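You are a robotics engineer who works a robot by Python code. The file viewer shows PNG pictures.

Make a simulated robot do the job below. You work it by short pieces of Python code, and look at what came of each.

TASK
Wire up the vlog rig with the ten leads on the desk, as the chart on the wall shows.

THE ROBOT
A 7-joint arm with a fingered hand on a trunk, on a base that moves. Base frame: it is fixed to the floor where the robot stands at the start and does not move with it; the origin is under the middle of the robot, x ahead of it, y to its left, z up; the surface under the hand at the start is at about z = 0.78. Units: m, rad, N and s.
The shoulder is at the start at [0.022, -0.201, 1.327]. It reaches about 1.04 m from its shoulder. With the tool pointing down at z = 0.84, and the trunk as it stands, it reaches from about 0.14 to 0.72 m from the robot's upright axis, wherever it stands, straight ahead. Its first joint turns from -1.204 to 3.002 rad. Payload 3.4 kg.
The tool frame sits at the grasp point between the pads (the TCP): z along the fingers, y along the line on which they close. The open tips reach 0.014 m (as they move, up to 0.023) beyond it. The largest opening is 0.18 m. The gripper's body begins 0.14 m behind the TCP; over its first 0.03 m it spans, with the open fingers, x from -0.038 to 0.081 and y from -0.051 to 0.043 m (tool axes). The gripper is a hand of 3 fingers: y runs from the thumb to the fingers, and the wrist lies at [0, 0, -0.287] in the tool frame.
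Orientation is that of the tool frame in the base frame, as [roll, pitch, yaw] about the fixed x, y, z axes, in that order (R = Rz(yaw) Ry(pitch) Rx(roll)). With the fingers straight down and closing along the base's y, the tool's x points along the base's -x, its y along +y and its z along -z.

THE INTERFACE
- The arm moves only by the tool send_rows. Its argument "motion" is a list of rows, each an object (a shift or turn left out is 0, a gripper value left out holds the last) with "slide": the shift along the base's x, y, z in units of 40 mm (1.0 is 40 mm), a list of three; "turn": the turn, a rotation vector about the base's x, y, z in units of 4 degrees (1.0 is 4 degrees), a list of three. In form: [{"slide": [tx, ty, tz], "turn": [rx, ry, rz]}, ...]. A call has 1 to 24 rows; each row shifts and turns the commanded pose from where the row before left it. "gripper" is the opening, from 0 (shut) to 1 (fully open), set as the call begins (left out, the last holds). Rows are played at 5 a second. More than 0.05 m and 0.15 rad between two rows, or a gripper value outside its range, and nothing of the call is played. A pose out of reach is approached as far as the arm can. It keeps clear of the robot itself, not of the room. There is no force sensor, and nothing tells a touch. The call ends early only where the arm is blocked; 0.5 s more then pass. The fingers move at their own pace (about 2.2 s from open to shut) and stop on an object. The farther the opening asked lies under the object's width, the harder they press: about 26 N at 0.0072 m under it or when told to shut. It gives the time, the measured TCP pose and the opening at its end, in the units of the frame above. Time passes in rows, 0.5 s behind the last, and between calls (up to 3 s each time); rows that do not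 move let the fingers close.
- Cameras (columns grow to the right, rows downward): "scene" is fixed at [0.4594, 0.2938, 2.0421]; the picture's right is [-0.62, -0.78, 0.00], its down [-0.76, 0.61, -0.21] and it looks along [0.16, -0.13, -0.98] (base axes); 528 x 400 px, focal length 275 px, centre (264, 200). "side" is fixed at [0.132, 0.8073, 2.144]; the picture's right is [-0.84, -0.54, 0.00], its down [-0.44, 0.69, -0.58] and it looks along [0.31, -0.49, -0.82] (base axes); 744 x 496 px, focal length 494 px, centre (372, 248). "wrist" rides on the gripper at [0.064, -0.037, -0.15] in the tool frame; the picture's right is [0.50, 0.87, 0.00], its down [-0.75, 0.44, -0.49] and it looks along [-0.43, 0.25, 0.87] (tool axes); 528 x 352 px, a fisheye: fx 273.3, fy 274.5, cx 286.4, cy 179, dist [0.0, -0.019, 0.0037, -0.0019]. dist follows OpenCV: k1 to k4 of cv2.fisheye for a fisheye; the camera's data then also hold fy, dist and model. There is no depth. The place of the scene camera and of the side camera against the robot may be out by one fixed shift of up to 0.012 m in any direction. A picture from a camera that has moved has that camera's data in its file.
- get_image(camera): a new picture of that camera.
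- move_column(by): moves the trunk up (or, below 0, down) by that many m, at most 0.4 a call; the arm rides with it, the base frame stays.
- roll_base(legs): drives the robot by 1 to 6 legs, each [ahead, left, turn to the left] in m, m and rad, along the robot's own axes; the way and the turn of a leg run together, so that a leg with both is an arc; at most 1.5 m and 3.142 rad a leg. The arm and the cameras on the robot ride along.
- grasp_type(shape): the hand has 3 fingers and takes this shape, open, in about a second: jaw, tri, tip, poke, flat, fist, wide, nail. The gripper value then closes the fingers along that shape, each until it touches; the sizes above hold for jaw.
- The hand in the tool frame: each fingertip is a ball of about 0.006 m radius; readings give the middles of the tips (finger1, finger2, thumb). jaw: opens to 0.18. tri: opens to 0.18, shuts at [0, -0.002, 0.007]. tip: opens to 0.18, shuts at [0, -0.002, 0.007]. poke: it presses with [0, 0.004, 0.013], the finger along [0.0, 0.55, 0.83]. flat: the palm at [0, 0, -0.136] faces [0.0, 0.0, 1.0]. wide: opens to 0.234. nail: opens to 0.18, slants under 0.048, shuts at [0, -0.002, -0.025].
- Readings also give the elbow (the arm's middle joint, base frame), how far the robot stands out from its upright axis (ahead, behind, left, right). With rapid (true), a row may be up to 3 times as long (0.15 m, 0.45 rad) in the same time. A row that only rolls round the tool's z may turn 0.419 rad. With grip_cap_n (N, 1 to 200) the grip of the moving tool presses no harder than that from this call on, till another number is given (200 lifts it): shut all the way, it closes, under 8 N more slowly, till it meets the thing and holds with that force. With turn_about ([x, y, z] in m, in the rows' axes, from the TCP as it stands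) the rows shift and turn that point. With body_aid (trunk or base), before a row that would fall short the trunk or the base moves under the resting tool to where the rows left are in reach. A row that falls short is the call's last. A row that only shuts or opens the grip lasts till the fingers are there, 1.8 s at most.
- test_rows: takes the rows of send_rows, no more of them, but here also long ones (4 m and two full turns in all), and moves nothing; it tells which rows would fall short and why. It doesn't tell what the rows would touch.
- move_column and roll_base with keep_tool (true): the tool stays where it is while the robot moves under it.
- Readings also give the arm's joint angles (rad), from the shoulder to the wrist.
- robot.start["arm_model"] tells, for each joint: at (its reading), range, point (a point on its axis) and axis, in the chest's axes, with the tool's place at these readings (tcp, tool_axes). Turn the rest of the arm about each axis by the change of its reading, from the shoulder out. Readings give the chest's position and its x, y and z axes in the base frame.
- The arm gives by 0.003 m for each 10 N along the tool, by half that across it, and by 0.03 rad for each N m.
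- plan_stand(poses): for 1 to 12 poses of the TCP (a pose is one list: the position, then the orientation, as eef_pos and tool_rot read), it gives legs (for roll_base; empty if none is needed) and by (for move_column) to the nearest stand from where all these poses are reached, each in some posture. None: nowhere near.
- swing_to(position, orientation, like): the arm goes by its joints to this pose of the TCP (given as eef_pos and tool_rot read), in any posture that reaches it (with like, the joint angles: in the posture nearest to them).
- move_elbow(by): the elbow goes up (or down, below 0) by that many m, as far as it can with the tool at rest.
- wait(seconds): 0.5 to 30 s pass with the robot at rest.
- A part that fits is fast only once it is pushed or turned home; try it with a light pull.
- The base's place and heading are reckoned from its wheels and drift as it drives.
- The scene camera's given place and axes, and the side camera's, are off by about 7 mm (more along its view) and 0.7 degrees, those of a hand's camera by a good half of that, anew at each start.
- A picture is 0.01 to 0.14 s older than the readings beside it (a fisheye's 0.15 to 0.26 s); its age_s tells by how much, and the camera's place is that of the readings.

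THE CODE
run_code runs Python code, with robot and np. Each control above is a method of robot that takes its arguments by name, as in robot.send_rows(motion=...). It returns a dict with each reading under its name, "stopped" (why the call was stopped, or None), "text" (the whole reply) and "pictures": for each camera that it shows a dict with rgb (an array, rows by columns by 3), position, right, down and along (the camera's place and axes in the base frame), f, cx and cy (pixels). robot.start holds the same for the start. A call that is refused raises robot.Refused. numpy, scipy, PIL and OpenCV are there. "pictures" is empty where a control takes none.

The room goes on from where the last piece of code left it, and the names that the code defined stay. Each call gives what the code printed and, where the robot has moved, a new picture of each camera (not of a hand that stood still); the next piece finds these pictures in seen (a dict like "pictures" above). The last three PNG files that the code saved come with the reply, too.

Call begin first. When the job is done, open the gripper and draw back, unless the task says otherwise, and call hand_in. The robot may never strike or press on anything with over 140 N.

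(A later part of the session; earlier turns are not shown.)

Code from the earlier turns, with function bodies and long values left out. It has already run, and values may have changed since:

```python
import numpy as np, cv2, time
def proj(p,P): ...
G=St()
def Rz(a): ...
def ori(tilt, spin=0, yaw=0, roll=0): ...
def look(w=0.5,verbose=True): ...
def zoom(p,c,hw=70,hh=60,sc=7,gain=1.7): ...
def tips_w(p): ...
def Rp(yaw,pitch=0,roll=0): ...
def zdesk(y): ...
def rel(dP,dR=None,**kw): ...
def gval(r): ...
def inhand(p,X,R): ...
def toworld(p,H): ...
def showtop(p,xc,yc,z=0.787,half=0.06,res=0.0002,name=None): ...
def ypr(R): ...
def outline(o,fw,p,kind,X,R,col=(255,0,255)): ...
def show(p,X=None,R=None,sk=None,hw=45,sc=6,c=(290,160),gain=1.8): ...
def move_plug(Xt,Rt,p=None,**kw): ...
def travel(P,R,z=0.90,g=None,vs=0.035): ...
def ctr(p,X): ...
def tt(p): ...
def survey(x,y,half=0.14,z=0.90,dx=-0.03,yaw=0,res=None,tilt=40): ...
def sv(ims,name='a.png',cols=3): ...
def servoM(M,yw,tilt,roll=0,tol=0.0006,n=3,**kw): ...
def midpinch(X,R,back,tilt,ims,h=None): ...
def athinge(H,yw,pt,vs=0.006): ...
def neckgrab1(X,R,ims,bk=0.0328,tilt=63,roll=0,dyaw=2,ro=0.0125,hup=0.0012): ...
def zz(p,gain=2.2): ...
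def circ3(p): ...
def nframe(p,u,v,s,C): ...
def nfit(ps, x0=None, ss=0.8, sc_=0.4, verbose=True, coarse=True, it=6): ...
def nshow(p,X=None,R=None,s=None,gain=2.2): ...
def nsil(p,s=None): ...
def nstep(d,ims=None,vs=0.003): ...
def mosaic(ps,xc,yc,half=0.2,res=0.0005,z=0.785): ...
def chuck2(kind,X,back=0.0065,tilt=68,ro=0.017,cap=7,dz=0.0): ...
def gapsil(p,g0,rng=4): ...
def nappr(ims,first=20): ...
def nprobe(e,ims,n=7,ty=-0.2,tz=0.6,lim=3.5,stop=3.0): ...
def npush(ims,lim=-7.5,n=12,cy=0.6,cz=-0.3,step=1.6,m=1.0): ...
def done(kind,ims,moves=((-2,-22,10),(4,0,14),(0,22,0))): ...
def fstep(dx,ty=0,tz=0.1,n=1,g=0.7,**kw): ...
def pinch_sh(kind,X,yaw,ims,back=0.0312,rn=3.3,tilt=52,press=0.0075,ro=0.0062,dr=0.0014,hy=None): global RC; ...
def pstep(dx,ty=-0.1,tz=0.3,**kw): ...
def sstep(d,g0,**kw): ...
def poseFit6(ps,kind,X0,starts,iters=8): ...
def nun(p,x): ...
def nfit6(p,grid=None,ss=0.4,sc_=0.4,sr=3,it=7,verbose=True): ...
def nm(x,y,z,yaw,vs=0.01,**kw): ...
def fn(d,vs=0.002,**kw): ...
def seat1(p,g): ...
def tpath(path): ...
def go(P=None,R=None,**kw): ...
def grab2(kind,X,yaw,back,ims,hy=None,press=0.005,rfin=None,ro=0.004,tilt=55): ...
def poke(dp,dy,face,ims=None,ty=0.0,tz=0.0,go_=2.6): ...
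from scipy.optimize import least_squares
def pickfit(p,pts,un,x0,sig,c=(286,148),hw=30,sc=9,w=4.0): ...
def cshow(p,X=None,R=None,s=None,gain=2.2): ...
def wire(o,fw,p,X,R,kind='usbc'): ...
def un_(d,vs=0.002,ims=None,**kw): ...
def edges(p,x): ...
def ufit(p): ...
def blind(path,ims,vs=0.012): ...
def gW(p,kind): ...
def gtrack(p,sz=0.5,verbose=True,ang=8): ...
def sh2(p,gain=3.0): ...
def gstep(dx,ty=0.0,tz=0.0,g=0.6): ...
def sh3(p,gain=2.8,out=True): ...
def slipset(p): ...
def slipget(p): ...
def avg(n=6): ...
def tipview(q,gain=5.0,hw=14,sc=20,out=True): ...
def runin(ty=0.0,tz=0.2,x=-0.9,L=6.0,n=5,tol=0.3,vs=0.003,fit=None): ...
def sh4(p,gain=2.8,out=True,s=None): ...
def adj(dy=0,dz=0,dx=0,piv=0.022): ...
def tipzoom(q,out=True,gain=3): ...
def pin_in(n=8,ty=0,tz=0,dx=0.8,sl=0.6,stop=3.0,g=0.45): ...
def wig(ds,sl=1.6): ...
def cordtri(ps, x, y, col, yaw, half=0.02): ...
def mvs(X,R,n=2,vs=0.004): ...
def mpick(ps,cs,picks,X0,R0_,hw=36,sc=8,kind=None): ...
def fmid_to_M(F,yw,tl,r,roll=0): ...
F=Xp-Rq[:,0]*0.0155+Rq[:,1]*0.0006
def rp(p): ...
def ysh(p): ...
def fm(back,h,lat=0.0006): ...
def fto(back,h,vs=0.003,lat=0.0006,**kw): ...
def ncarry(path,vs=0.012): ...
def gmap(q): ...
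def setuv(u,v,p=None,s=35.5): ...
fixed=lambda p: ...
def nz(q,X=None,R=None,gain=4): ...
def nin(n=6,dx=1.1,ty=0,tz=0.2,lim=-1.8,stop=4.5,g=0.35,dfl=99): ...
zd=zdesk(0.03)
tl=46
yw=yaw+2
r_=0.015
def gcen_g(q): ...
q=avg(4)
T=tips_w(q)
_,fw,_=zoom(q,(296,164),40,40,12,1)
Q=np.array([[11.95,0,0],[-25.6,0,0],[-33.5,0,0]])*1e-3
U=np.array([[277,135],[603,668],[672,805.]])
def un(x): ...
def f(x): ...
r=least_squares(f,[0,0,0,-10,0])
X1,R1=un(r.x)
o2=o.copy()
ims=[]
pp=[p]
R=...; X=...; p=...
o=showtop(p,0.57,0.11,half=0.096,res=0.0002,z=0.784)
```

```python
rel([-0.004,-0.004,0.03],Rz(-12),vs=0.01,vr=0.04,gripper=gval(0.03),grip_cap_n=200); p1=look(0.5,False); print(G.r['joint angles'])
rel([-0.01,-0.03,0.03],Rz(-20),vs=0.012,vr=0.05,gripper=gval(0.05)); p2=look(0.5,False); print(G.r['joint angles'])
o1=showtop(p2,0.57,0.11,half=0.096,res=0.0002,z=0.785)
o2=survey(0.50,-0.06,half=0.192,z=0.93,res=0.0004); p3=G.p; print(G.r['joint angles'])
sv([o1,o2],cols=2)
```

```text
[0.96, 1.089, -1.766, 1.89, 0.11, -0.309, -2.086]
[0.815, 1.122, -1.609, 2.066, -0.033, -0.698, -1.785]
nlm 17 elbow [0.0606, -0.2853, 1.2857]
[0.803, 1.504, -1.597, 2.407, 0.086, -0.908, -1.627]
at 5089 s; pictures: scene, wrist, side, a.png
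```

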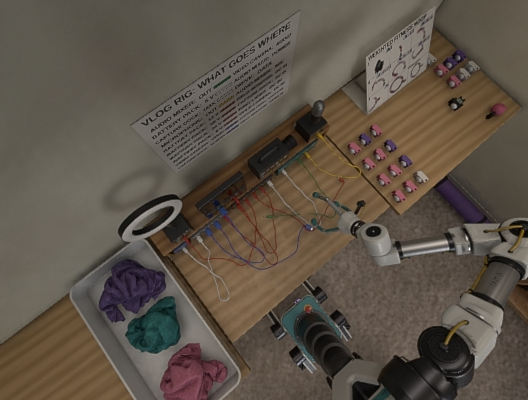

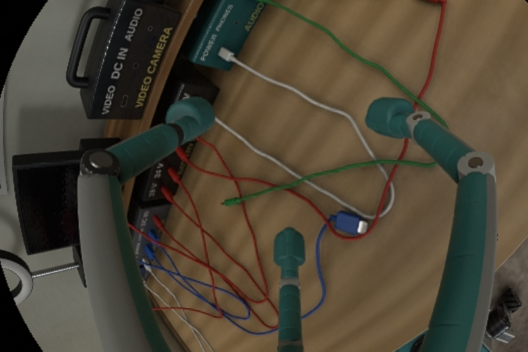

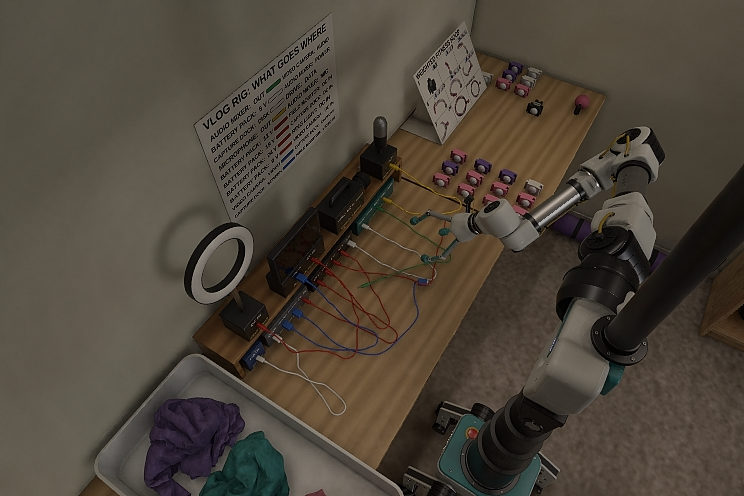

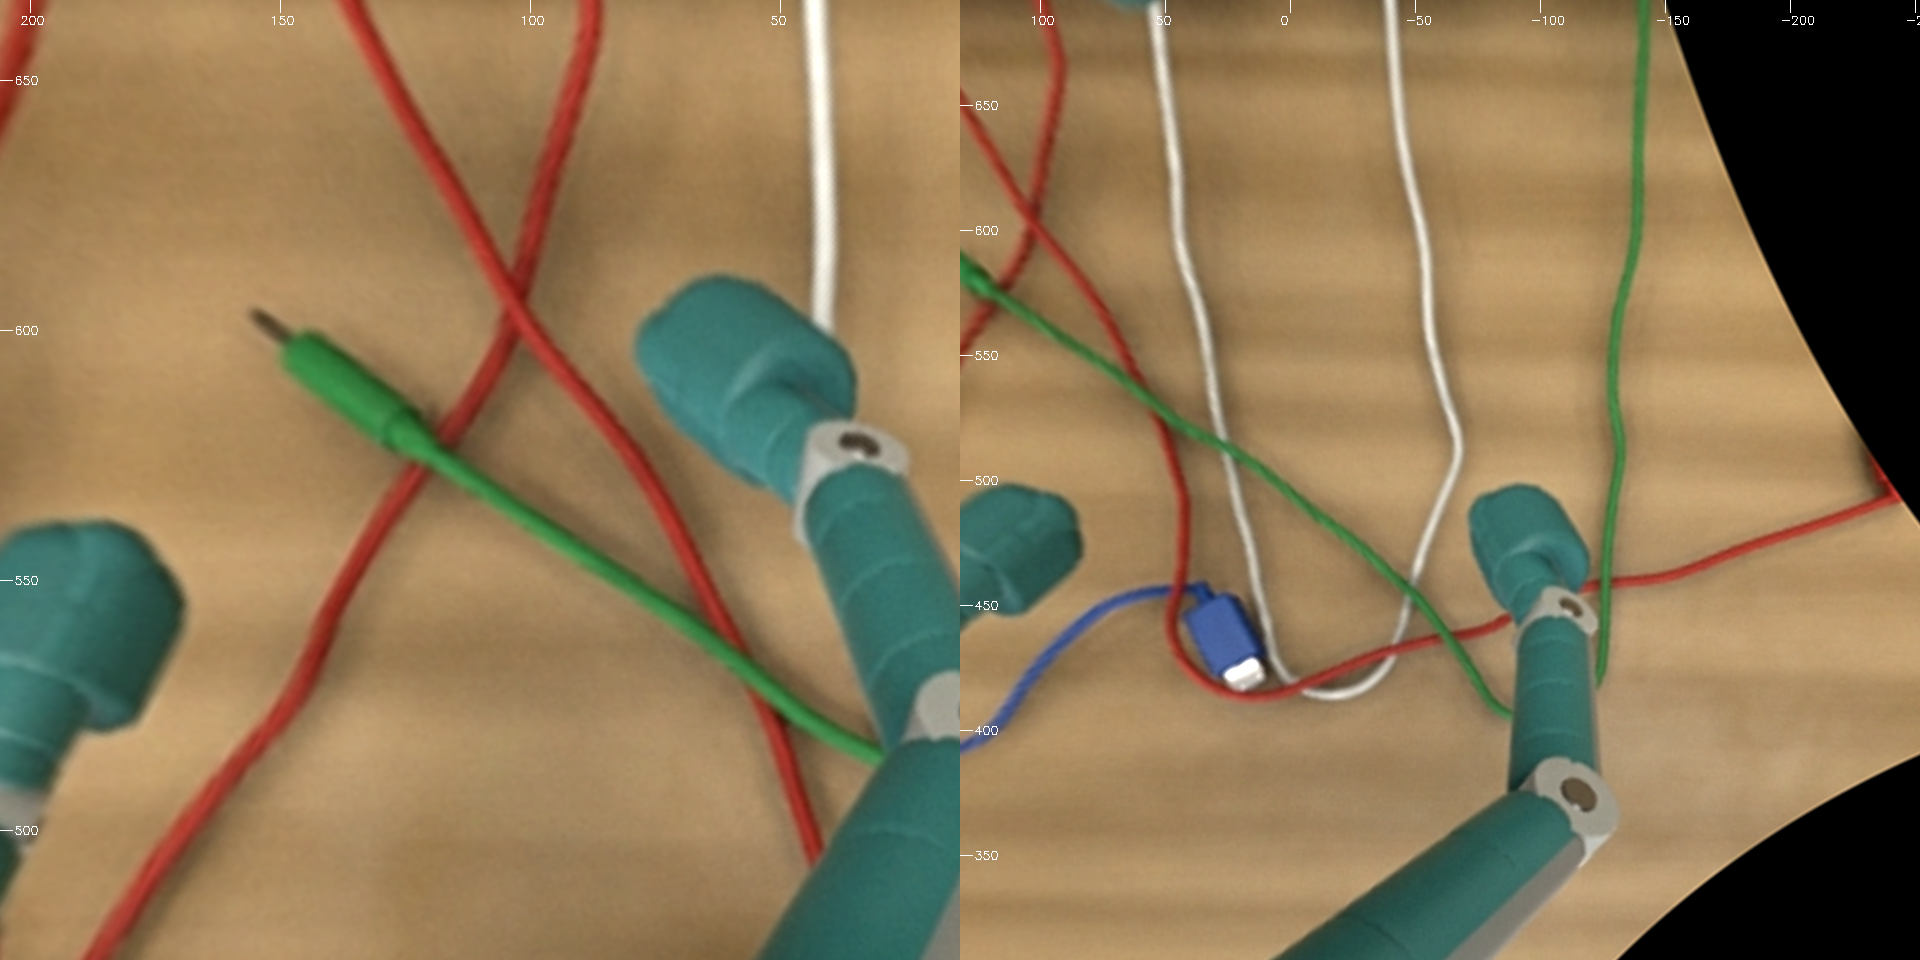

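```python
travel([0.555,0.095,0.85],ori(62,90,20),z=0.88,g=gval(0.03)); pa=look(0.5,False); print(G.r['joint angles'])
rel([0.0,0.01,-0.015],Rz(15),vs=0.01,vr=0.05); pb=look(0.5,False); print(G.r['joint angles'])
rel([0.0,0.0,-0.01],Rz(13),vs=0.01,vr=0.05); pc=look(0.5,False); print(G.r['joint angles'],[q['nlm'] for q in (pa,pb,pc)])
ps=[pa,pb,pc]
X0=np.array([0.5955,0.1465,0.786])
Xp,Rq=poseFit6(ps,'aux',X0,[(0,0,0,53,0),(0,0,0,53,5),(0,0,0,53,-5),(2,0,0,53,5),(-2,0,0,53,5),(0,2,0,53,5),(0,-2,0,53,5)])
sv([show(q,Xp,Rq,c=ctr(q,Xp-Rq[:,0]*0.02),hw=52,sc=6,gain=2.2) for q in ps])
```

```text
[0.583, 1.107, -1.522, 1.834, -0.855, -0.55, -1.133]
[0.616, 1.126, -1.36, 1.649, -1.841, -0.127, -0.229]
[1.222, 1.056, -2.032, 1.548, -2.421, -0.323, 0.501] [20, 23, 16]
front [595.  144.7 785.2] h 3.8 ypr [52.7 -3.3 -5.9] dl 0.17 cost 0.15
at 5097 s; pictures: scene, wrist, side, a.png
```

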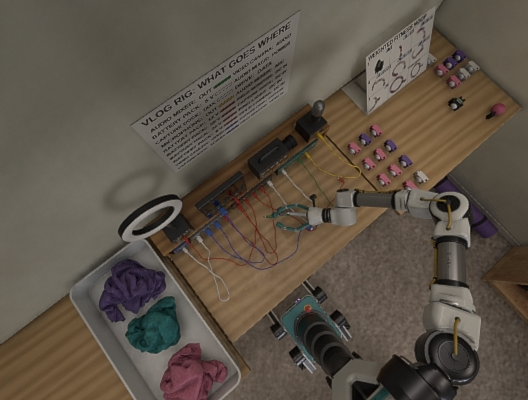

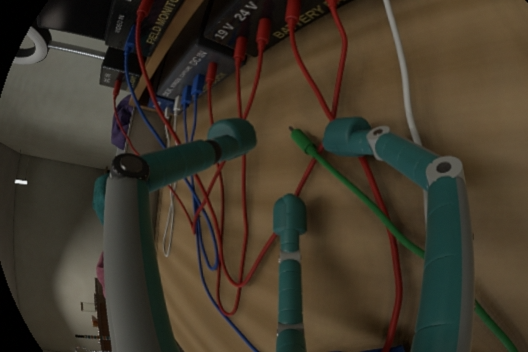

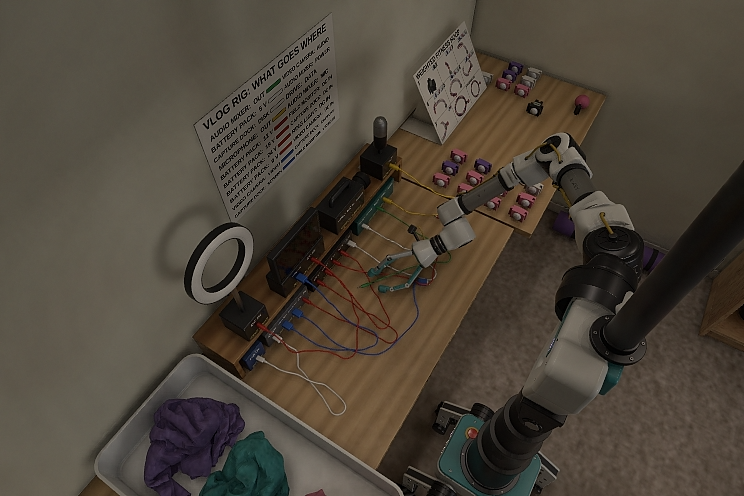

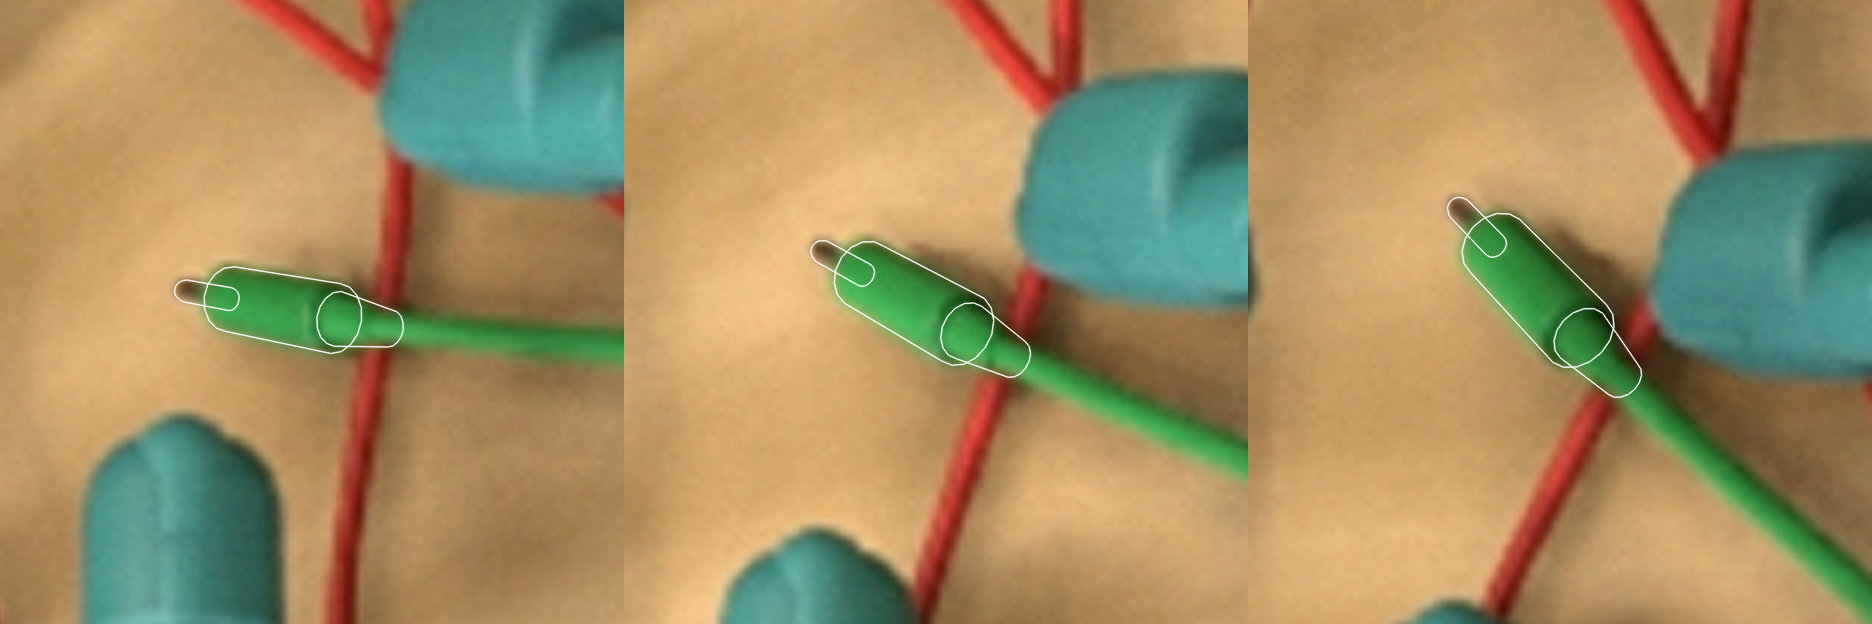

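```python
print([j['range'] for j in robot.start['arm_model']['joints']] if 'joints' in robot.start['arm_model'] else robot.start['arm_model'].keys())
qs=cordtri(ps,0.563,0.130,'red',-35,0.012); qs2=cordtri(ps,0.585,0.111,'red',-35,0.008)
qg=cordtri(ps,0.566,0.105,'green',57,0.01); qg2=cordtri(ps,0.555,0.087,'green',57,0.01)
print(np.round((np.array([qs,qs2,qg,qg2])-Xp)@Rp(52.7)*1e3,1))
zd=zdesk(0.12); tl=62; yw=54; r_=0.012
F=qg.copy(); F[2]=zd+0.018
p=servoM(fmid_to_M(F,yw,tl,r_),yw,tl,gripper=gval(r_),grip_cap_n=200,vs=0.008,vr=0.04); print(G.r['joint angles']); rp(p)
sv([show(p,Xp,Rq,c=(286,150),hw=52,sc=8,gain=2.2)])
```

```text
dict_keys(['at', 'range', 'point', 'axis', 'slides', 'tcp', 'tool_axes'])
cord [563.2 130.3 782. ] h 0.6 mis 0.09
Traceback (most recent call last):
  File "code655", line 2, in <module>
    qs=cordtri(ps,0.563,0.130,'red',-35,0.012); qs2=cordtri(ps,0.585,0.111,'red',-35,0.008)
                                                    ~~~~~~~^^^^^^^^^^^^^^^^^^^^^^^^^^^^^^^^
  File "code595", line 12, in cordtri
    d,z,o=min(res); q=np.array([x,y,z])+a[:,1]*o; print('cord',np.round(q*1e3,1),'h %.1f'%((z-zdesk(y))*1e3),'mis %.2f'%(d*1e3)); return q
          ~~~^^^^^
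ValueError: min() iterable argument is empty
at 5097 s; pictures: none, as the robot has not moved
```

```python
print(robot.start['arm_model']['range'])
qg=cordtri(ps,0.566,0.105,'green',57,0.01); qg2=cordtri(ps,0.555,0.087,'green',57,0.01)
print(np.round((np.array([qs,qg,qg2])-Xp)@Rp(52.7)*1e3,1))
zd=zdesk(0.12); tl=62; yw=54; r_=0.012
F=qg.copy(); F[2]=zd+0.018
p=servoM(fmid_to_M(F,yw,tl,r_),yw,tl,gripper=gval(r_),grip_cap_n=200,vs=0.008,vr=0.04); print(G.r['joint angles']); rp(p)
sv([show(p,Xp,Rq,c=(286,150),hw=52,sc=8,gain=2.2)])
```

```text
[[-1.15192, 2.96706], [-0.40143, 2.56563], [-2.56563, 2.56563], [0.03491, 2.51327], [-2.86234, 2.86234], [-2.00713, 2.00713], [-3.00197, 3.00197]]
cord [566. 105. 789.] h 7.7 mis 0.10
cord [554.3  87.5 790. ] h 8.7 mis 0.06
[[-30.8  16.5  -3.2]
 [-49.2  -1.    3.8]
 [-70.2  -2.3   4.8]]
[1.293, 0.974, -2.15, 1.429, -2.541, -0.461, 0.634]
[[-49.6, -11.9, 11.4], [-49.4, 9.1, 13.5], [-42.5, -3.4, 28.7]] [19.2 19.2 35.1] [[9.8, 5.6, 6.8], [-11.3, 5.3, 7.4], [-0.2, -12.3, 6.7]] 0.0125
at 5102 s; pictures: scene, wrist, side, a.png
```

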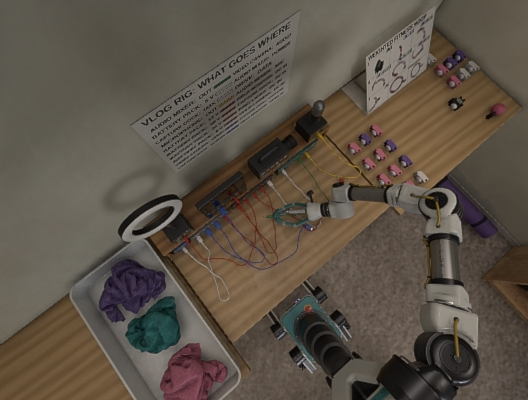

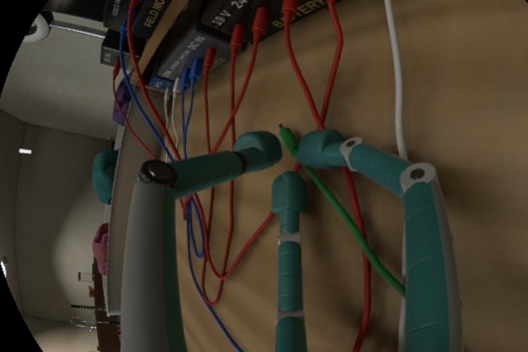

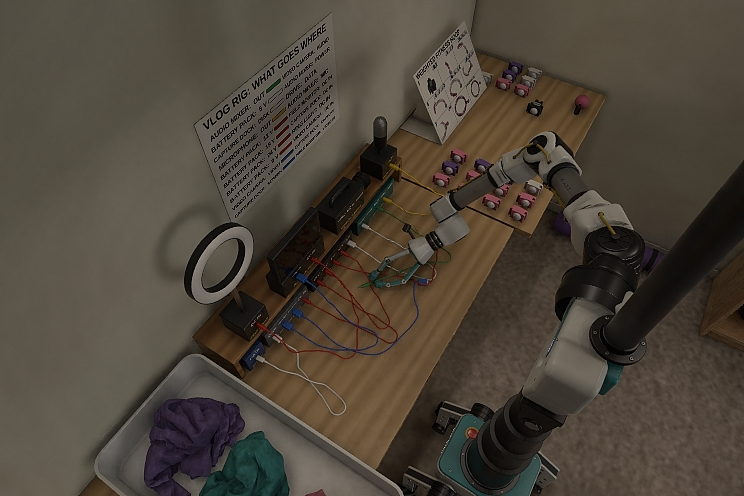

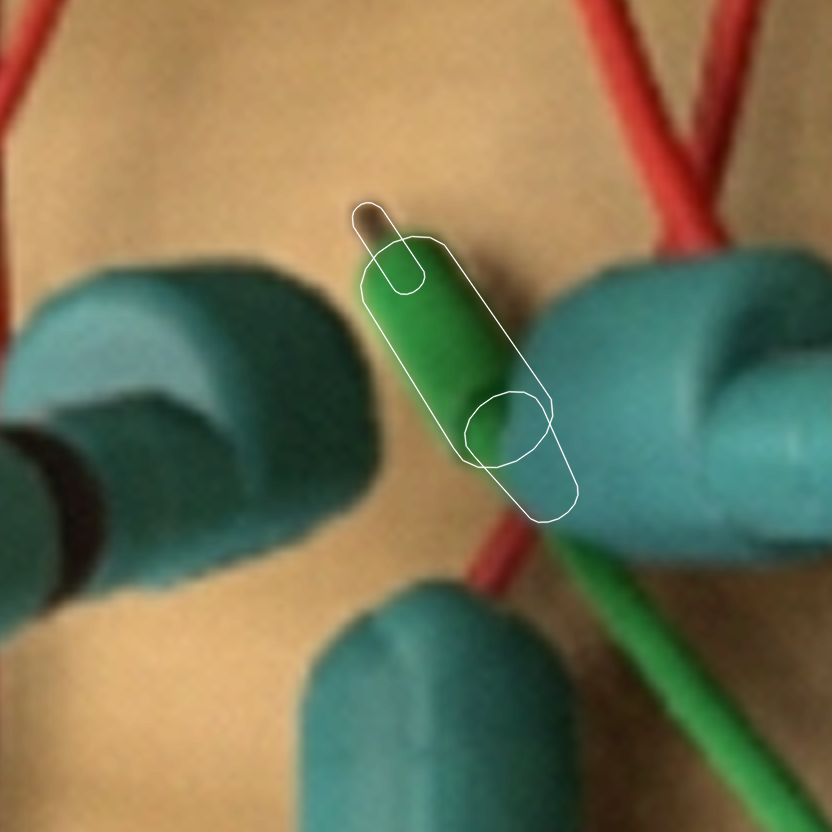

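```python
ims=[]
p=fto(0.049,0.012,lat=-0.0006); p=fto(0.049,0.0066,lat=-0.0006); p=fto(0.049,0.0064,lat=-0.0006)
ims.append(show(p,Xp,Rq,c=(286,150),hw=40,sc=8,gain=2.2))
rel([0,0,-0.0005],gripper=0,grip_cap_n=5,hold=5); p=look(0.5,False); rp(p)
ims.append(show(p,Xp,Rq,c=(286,150),hw=40,sc=8,gain=2.2))
rel([0,0,0.007],vs=0.003); p=look(0.5,False); rp(p)
ims.append(show(p,Xp,Rq,c=(286,150),hw=40,sc=8,gain=2.2))
sv(ims)
```

```text
[[-48.8, -11.9, 6.2], [-48.7, 9.1, 8.3], [-41.7, -3.4, 23.4]] [13.9 13.9 29.8] [[9.8, 5.6, 6.8], [-11.3, 5.3, 7.4], [-0.2, -12.3, 6.7]] 0.0125
[[-50.2, -11.3, 1.6], [-50.1, 9.7, 3.7], [-43.1, -2.8, 18.9]] [ 9.5  9.4 25.3] [[9.8, 5.6, 6.8], [-11.3, 5.3, 7.4], [-0.2, -12.3, 6.7]] 0.0125
[[-48.4, -11.6, -0.4], [-48.7, 9.4, 1.4], [-41.8, -3.1, 16.6]] [ 7.4  7.1 23. ] [[9.8, 5.1, 7.2], [-11.3, 5.3, 7.4], [-0.2, -12.3, 6.7]] 0.0119
[[-45.9, -7.5, 0.3], [-46.0, 3.5, 1.2], [-43.4, -3.3, 7.6]] [ 7.5  7.3 14.2] [[5.4, 3.0, 8.5], [-5.6, 3.1, 8.7], [0.6, -4.3, 8.0]] 0.0
[[-46.3, -8.0, 6.8], [-46.3, 3.5, 6.7], [-43.8, -3.8, 14.1]] [14.1 12.8 20.7] [[5.4, 3.0, 8.5], [-6.0, 4.0, 9.3], [0.6, -4.3, 8.0]] 0.0
at 5109 s; pictures: scene, wrist, side, a.png
```

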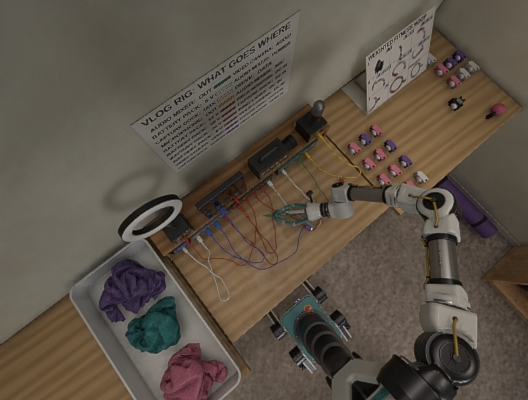

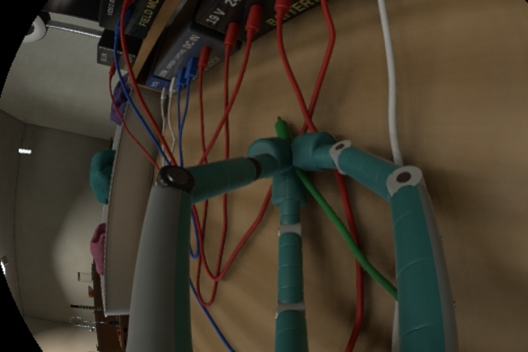

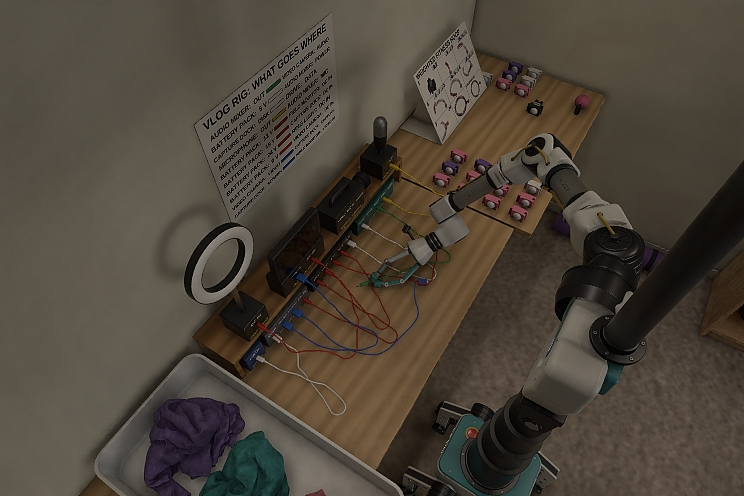

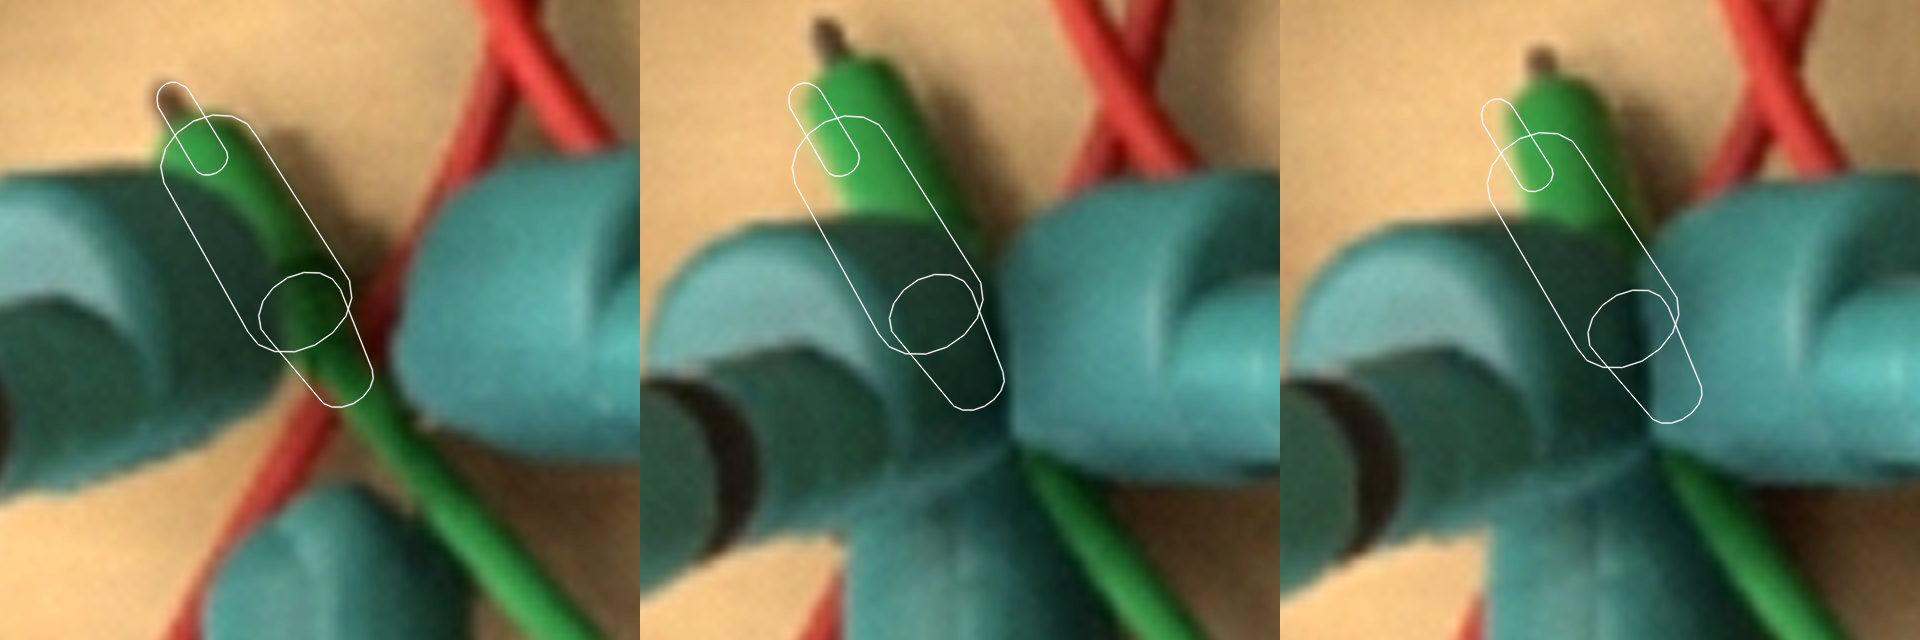

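```python
ims=[]; a_=Rp(52)[:,0]
for k in range(2):
    rel(-a_*0.0075,vs=0.003); p=look(0.5,False); rp(p); ims.append(show(p,Xp,Rq,c=(286,150),hw=40,sc=8,gain=2.2))
sv(ims)
```

```text
[[-54.0, -7.7, 7.7], [-53.9, 3.7, 7.6], [-51.5, -3.6, 15.0]] [15.4 14.1 22. ] [[5.4, 3.0, 8.5], [-6.0, 4.0, 9.3], [0.6, -4.3, 8.0]] 0.0
[[-60.5, -7.8, 6.0], [-60.4, 3.7, 5.9], [-58.0, -3.6, 13.3]] [14.  12.7 20.7] [[5.4, 3.0, 8.5], [-6.0, 4.0, 9.3], [0.6, -4.3, 8.0]] 0.0
at 5112 s; pictures: scene, wrist, side, a.png
```

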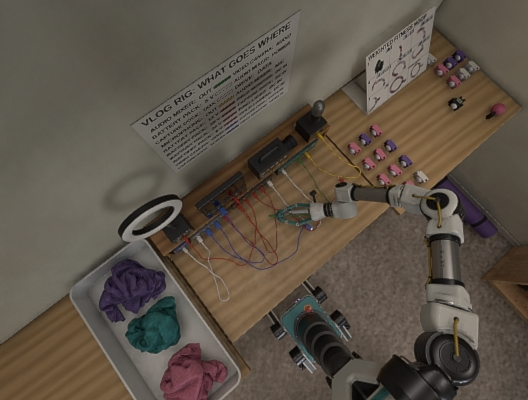

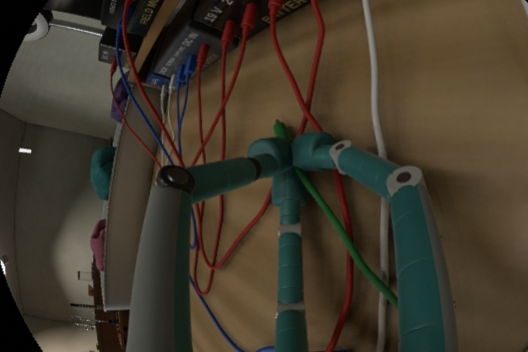

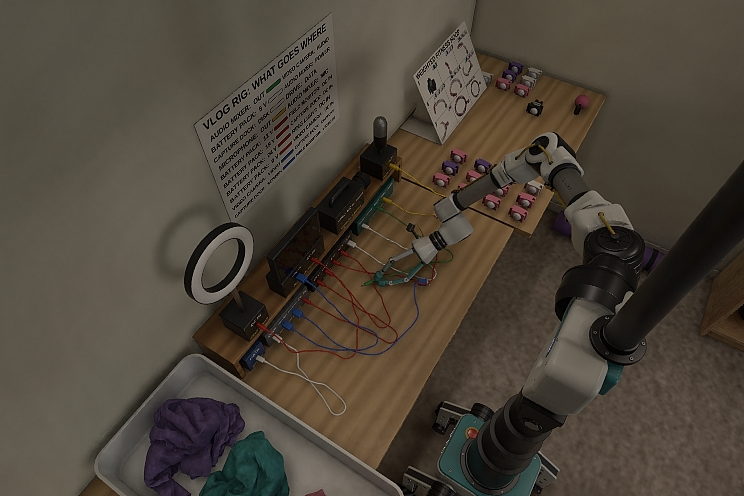

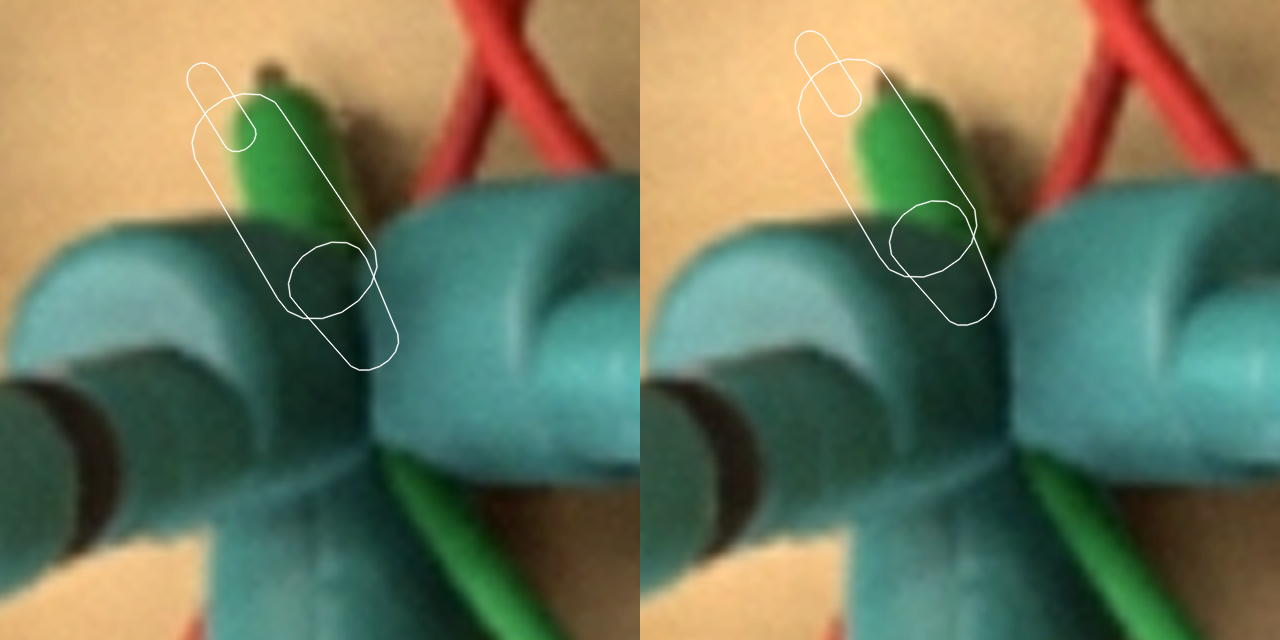

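```python
rel([0,0,-0.003],vs=0.003); rel([0,0,0],gripper=gval(0.013),hold=3,grip_cap_n=5); p=look(0.5,False); rp(p); ps=[p]
rel([0,0,0.012],vs=0.006,gripper=gval(0.022),grip_cap_n=200); ps.append(look(0.5,False))
rel(a_*0.012+[0,0,0.012],Rz(-8),vs=0.008,vr=0.04,gripper=gval(0.03)); ps.append(look(0.5,False))
X0=Xp-a_*0.012
Xp,Rq=poseFit6(ps,'aux',X0,[(dx,dy,0,yy,pp_) for dx in (-3,0,3) for dy in (-3,0,3) for yy in (45,50,55) for pp_ in (-8,0)])
sv([show(q,Xp,Rq,c=ctr(q,Xp-Rq[:,0]*0.02),hw=52,sc=6,gain=2.2) for q in ps])
```

```text
[[-62.3, -12.2, -0.8], [-63.1, 9.0, 2.8], [-55.6, -3.4, 18.3]] [ 7.8  9.3 25.5] [[10.9, 6.7, 7.6], [-10.6, 5.4, 6.7], [0.4, -12.7, 6.4]] 0.0143
front [588.2 135.  784.9] h 3.5 ypr [46.5 -5.8 -4.2] dl 0.21 cost 0.18
at 5119 s; pictures: scene, wrist, side, a.png
```

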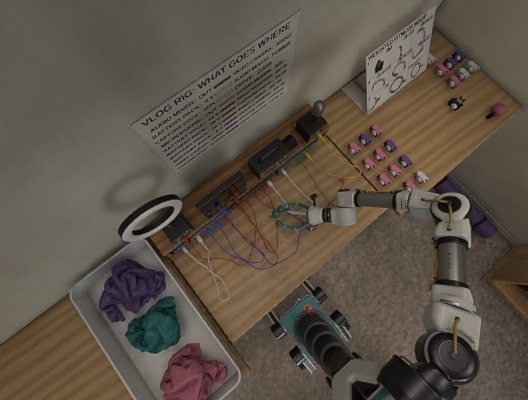

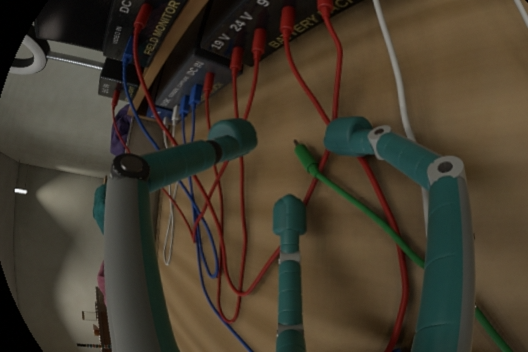

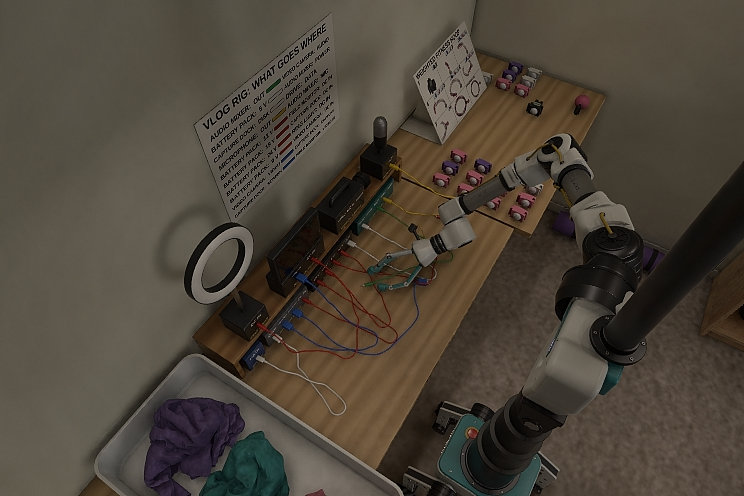

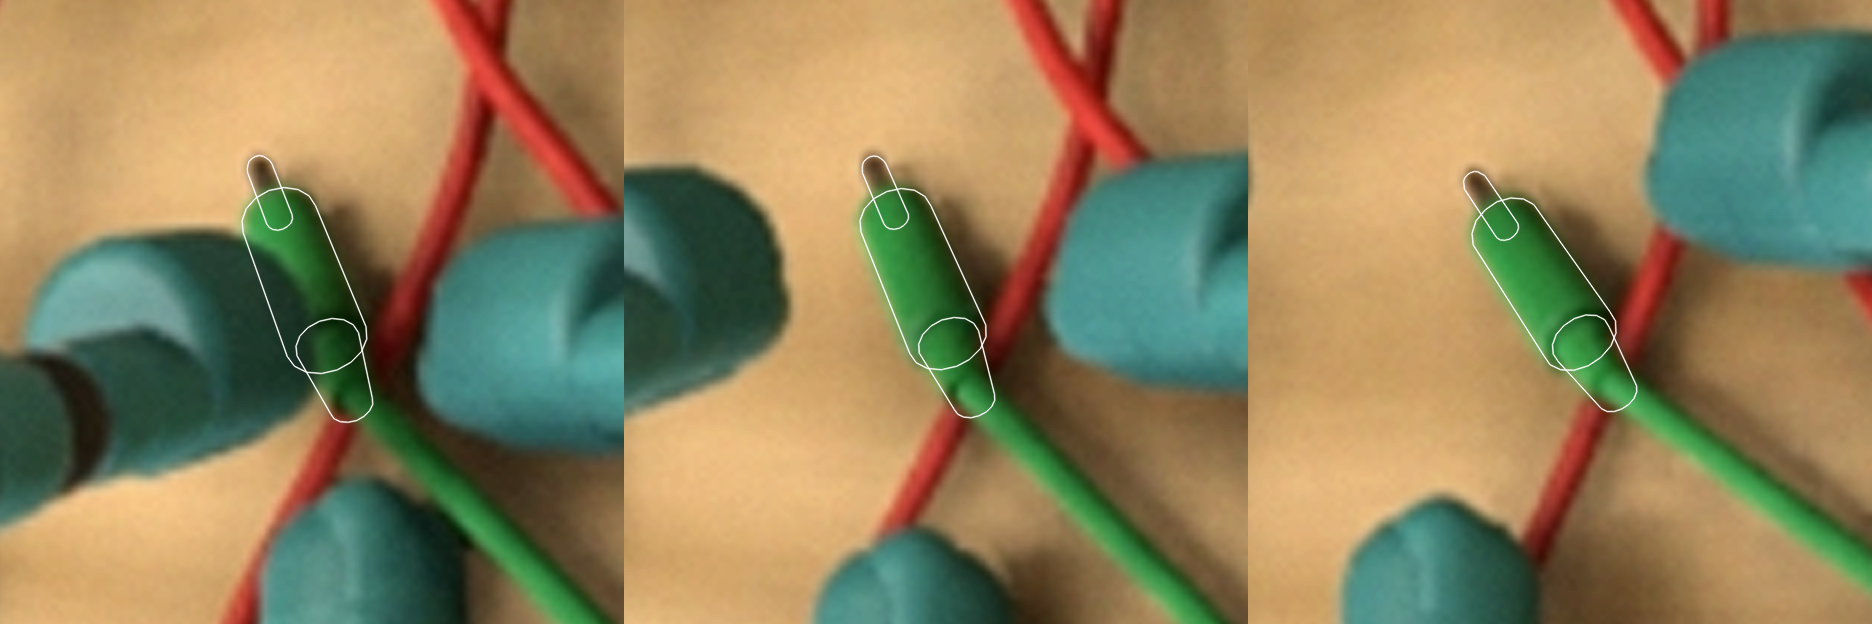

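```python
qs=cordtri(ps[1:],0.556,0.127,'red',-35,0.012); 
qg=cordtri(ps[1:],0.558,0.099,'green',60,0.01); print(np.round((np.array([qs,qg])-Xp)@Rp(46.5)*1e3,1))
Rq=Rp(46.5); e=(qg-Xp)@Rq; yw=52; tl=62; r_=0.012
p=servoM(fmid_to_M(fm(-e[0],0.017,e[1]),yw,tl,r_),yw,tl,gripper=gval(r_),grip_cap_n=200,vs=0.008,vr=0.04); rp(p)
p=fto(-e[0],0.011,lat=e[1]+0.001); p=fto(-e[0],0.0066,lat=e[1]+0.001); p=fto(-e[0],0.0064,lat=e[1]+0.001)
ims=[show(p,Xp,Rq,c=(286,150),hw=40,sc=8,gain=2.2)]
rel([0,0,-0.0005],gripper=0,grip_cap_n=5,hold=5); p=look(0.5,False); rp(p)
ims.append(show(p,Xp,Rq,c=(286,150),hw=40,sc=8,gain=2.2))
rel([0,0,0.014],vs=0.003); p=look(0.5,False); rp(p)
ims.append(show(p,Xp,Rq,c=(286,150),hw=40,sc=8,gain=2.2))
sv(ims)
```

```text
cord [553.  122.8 783. ] h 1.6 mis 0.01
cord [558.3  98.8 787. ] h 5.7 mis 0.11
[[-33.1  17.1  -1.9]
 [-46.9  -3.2   2.1]]
[[-46.2, -14.4, 14.0], [-49.4, 7.7, 13.4], [-39.1, -2.0, 30.5]] [17.5 16.9 34. ] [[11.4, 5.1, 7.5], [-10.9, 6.2, 6.8], [-0.3, -13.3, 6.9]] 0.013
[[-44.9, -14.5, 9.8], [-48.0, 7.6, 9.2], [-37.8, -2.1, 26.3]] [13.3 12.7 29.8] [[11.4, 5.1, 7.5], [-10.9, 6.2, 6.8], [-0.3, -13.3, 6.9]] 0.013
[[-45.1, -13.0, 5.0], [-48.3, 9.1, 4.4], [-38.0, -0.6, 21.6]] [ 8.6  8.  25.1] [[11.4, 5.1, 7.5], [-10.9, 6.2, 6.8], [-0.3, -13.3, 6.9]] 0.0129
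[[-45.7, -13.6, 4.7], [-48.6, 8.5, 3.1], [-38.4, -1.2, 20.2]] [ 8.3  6.6 23.7] [[11.4, 4.3, 6.8], [-10.9, 6.2, 6.8], [-0.3, -13.3, 6.9]] 0.012
[[-44.6, -8.3, 4.1], [-45.3, 4.4, 3.7], [-42.9, -2.8, 10.0]] [ 7.6  7.2 13.6] [[5.8, 3.4, 8.3], [-6.9, 3.5, 8.9], [0.5, -2.9, 7.4]] 0.0001
[[-43.4, -6.9, 17.6], [-44.1, 5.8, 17.3], [-41.7, -1.4, 23.6]] [21.1 20.8 27.1] [[5.8, 3.4, 8.3], [-6.9, 3.5, 8.9], [0.5, -2.9, 7.4]] 0.0001
at 5132 s; pictures: scene, wrist, side, a.png
```

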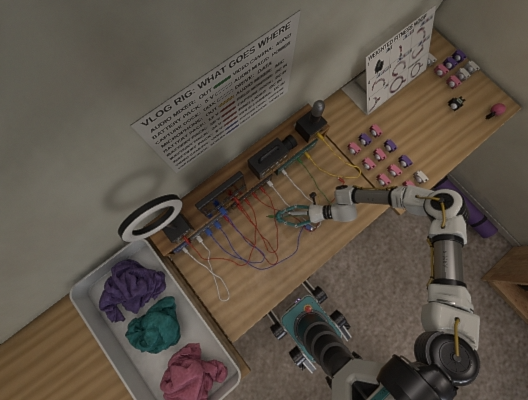

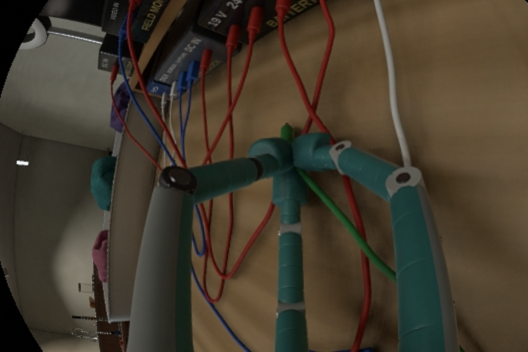

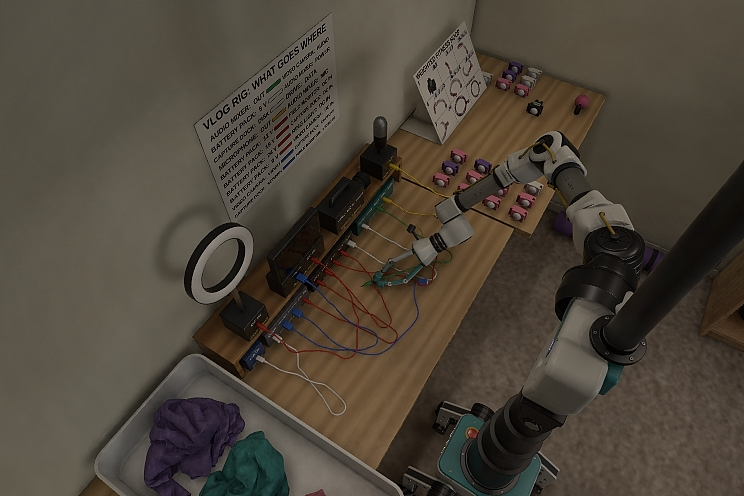

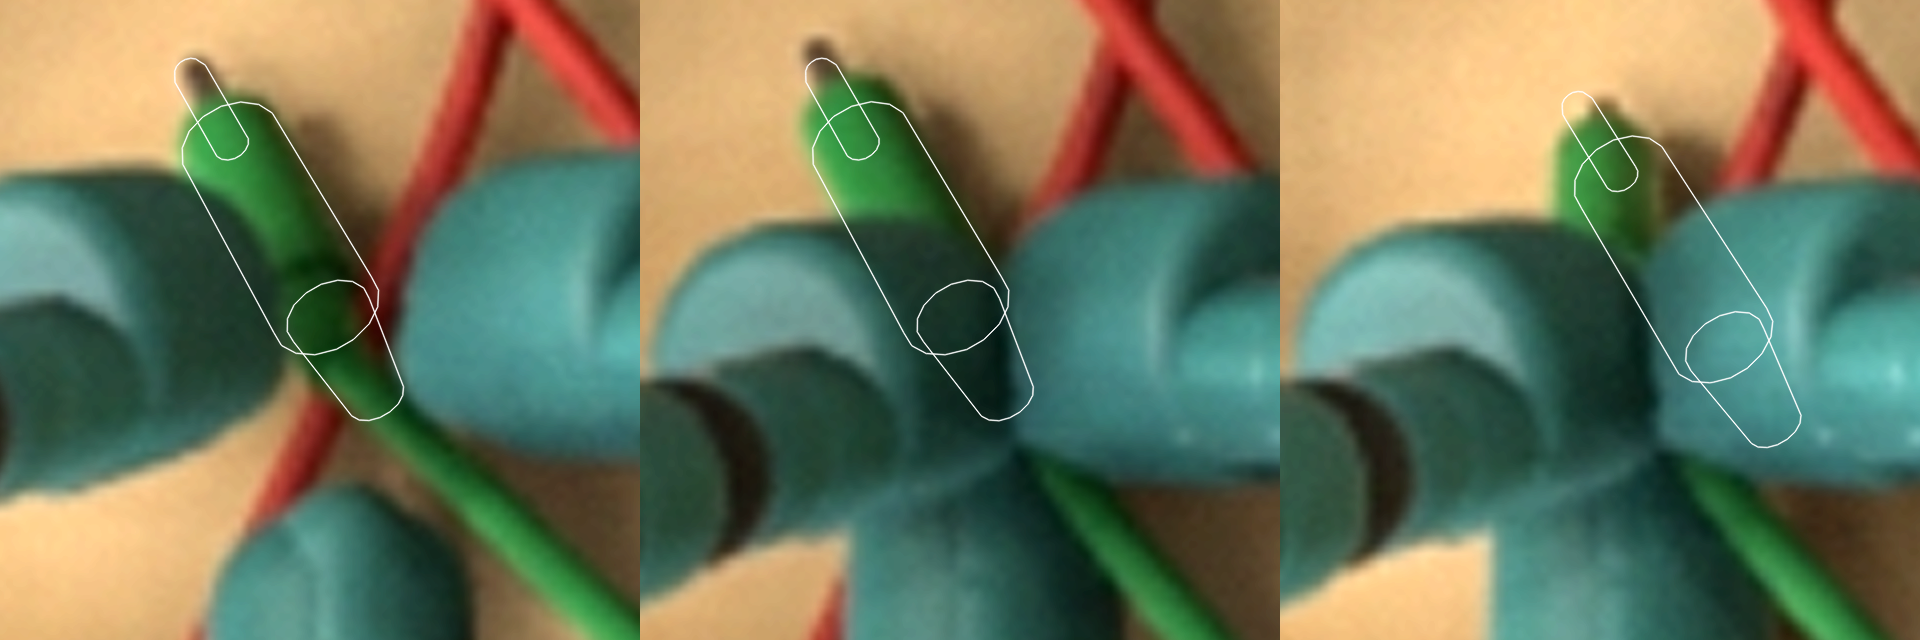

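```python
a_=Rp(50)[:,0]; ims=[]
rel(-a_*0.0115,vs=0.003); p=look(0.5,False); rp(p); ims.append(show(p,Xp,Rq,c=(286,150),hw=52,sc=6,gain=2.2))
rel([0,0,-0.010],vs=0.003); p=look(0.5,False); rp(p); ims.append(show(p,Xp,Rq,c=(286,150),hw=52,sc=6,gain=2.2))
rel([0,0,0],gripper=gval(0.013),hold=3,grip_cap_n=5); p=look(0.5,False); rp(p); ps=[p]; ims.append(show(p,Xp,Rq,c=(286,150),hw=52,sc=6,gain=2.2))
rel([0,0,0.012],vs=0.006,gripper=gval(0.022),grip_cap_n=200); ps.append(look(0.5,False))
rel(a_*0.012+[0,0,0.012],Rz(-8),vs=0.008,vr=0.04,gripper=gval(0.03)); ps.append(look(0.5,False))
X0=Xp-a_*0.010
Xp,Rq=poseFit6(ps,'aux',X0,[(dx,dy,0,yy,pp_) for dx in (-3,0,3) for dy in (-3,0,3) for yy in (40,45,50) for pp_ in (-10,-3)])
sv(ims+[show(q,Xp,Rq,c=ctr(q,Xp-Rq[:,0]*0.02),hw=52,sc=6,gain=2.2) for q in ps])
```

```text
[[-55.1, -7.7, 18.3], [-55.8, 5.0, 17.9], [-53.4, -2.2, 24.3]] [21.8 21.4 27.8] [[5.8, 3.4, 8.3], [-6.9, 3.5, 8.9], [0.5, -2.9, 7.4]] 0.0001
[[-55.8, -8.0, 7.7], [-56.5, 4.7, 7.4], [-54.1, -2.5, 13.7]] [11.3 10.9 17.2] [[5.8, 3.4, 8.3], [-6.9, 3.5, 8.9], [0.5, -2.9, 7.4]] 0.0001
[[-57.3, -14.9, 5.2], [-60.8, 9.9, 5.8], [-50.2, -1.6, 22.2]] [ 8.7  9.3 25.7] [[12.5, 6.7, 7.7], [-12.5, 6.8, 6.3], [-0.1, -12.2, 6.9]] 0.0152
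front [584.3 131.  784.2] h 2.9 ypr [ 50.8 -13.7   0.7] dl -0.01 cost 0.28
at 5141 s; pictures: scene, wrist, side, a.png
```

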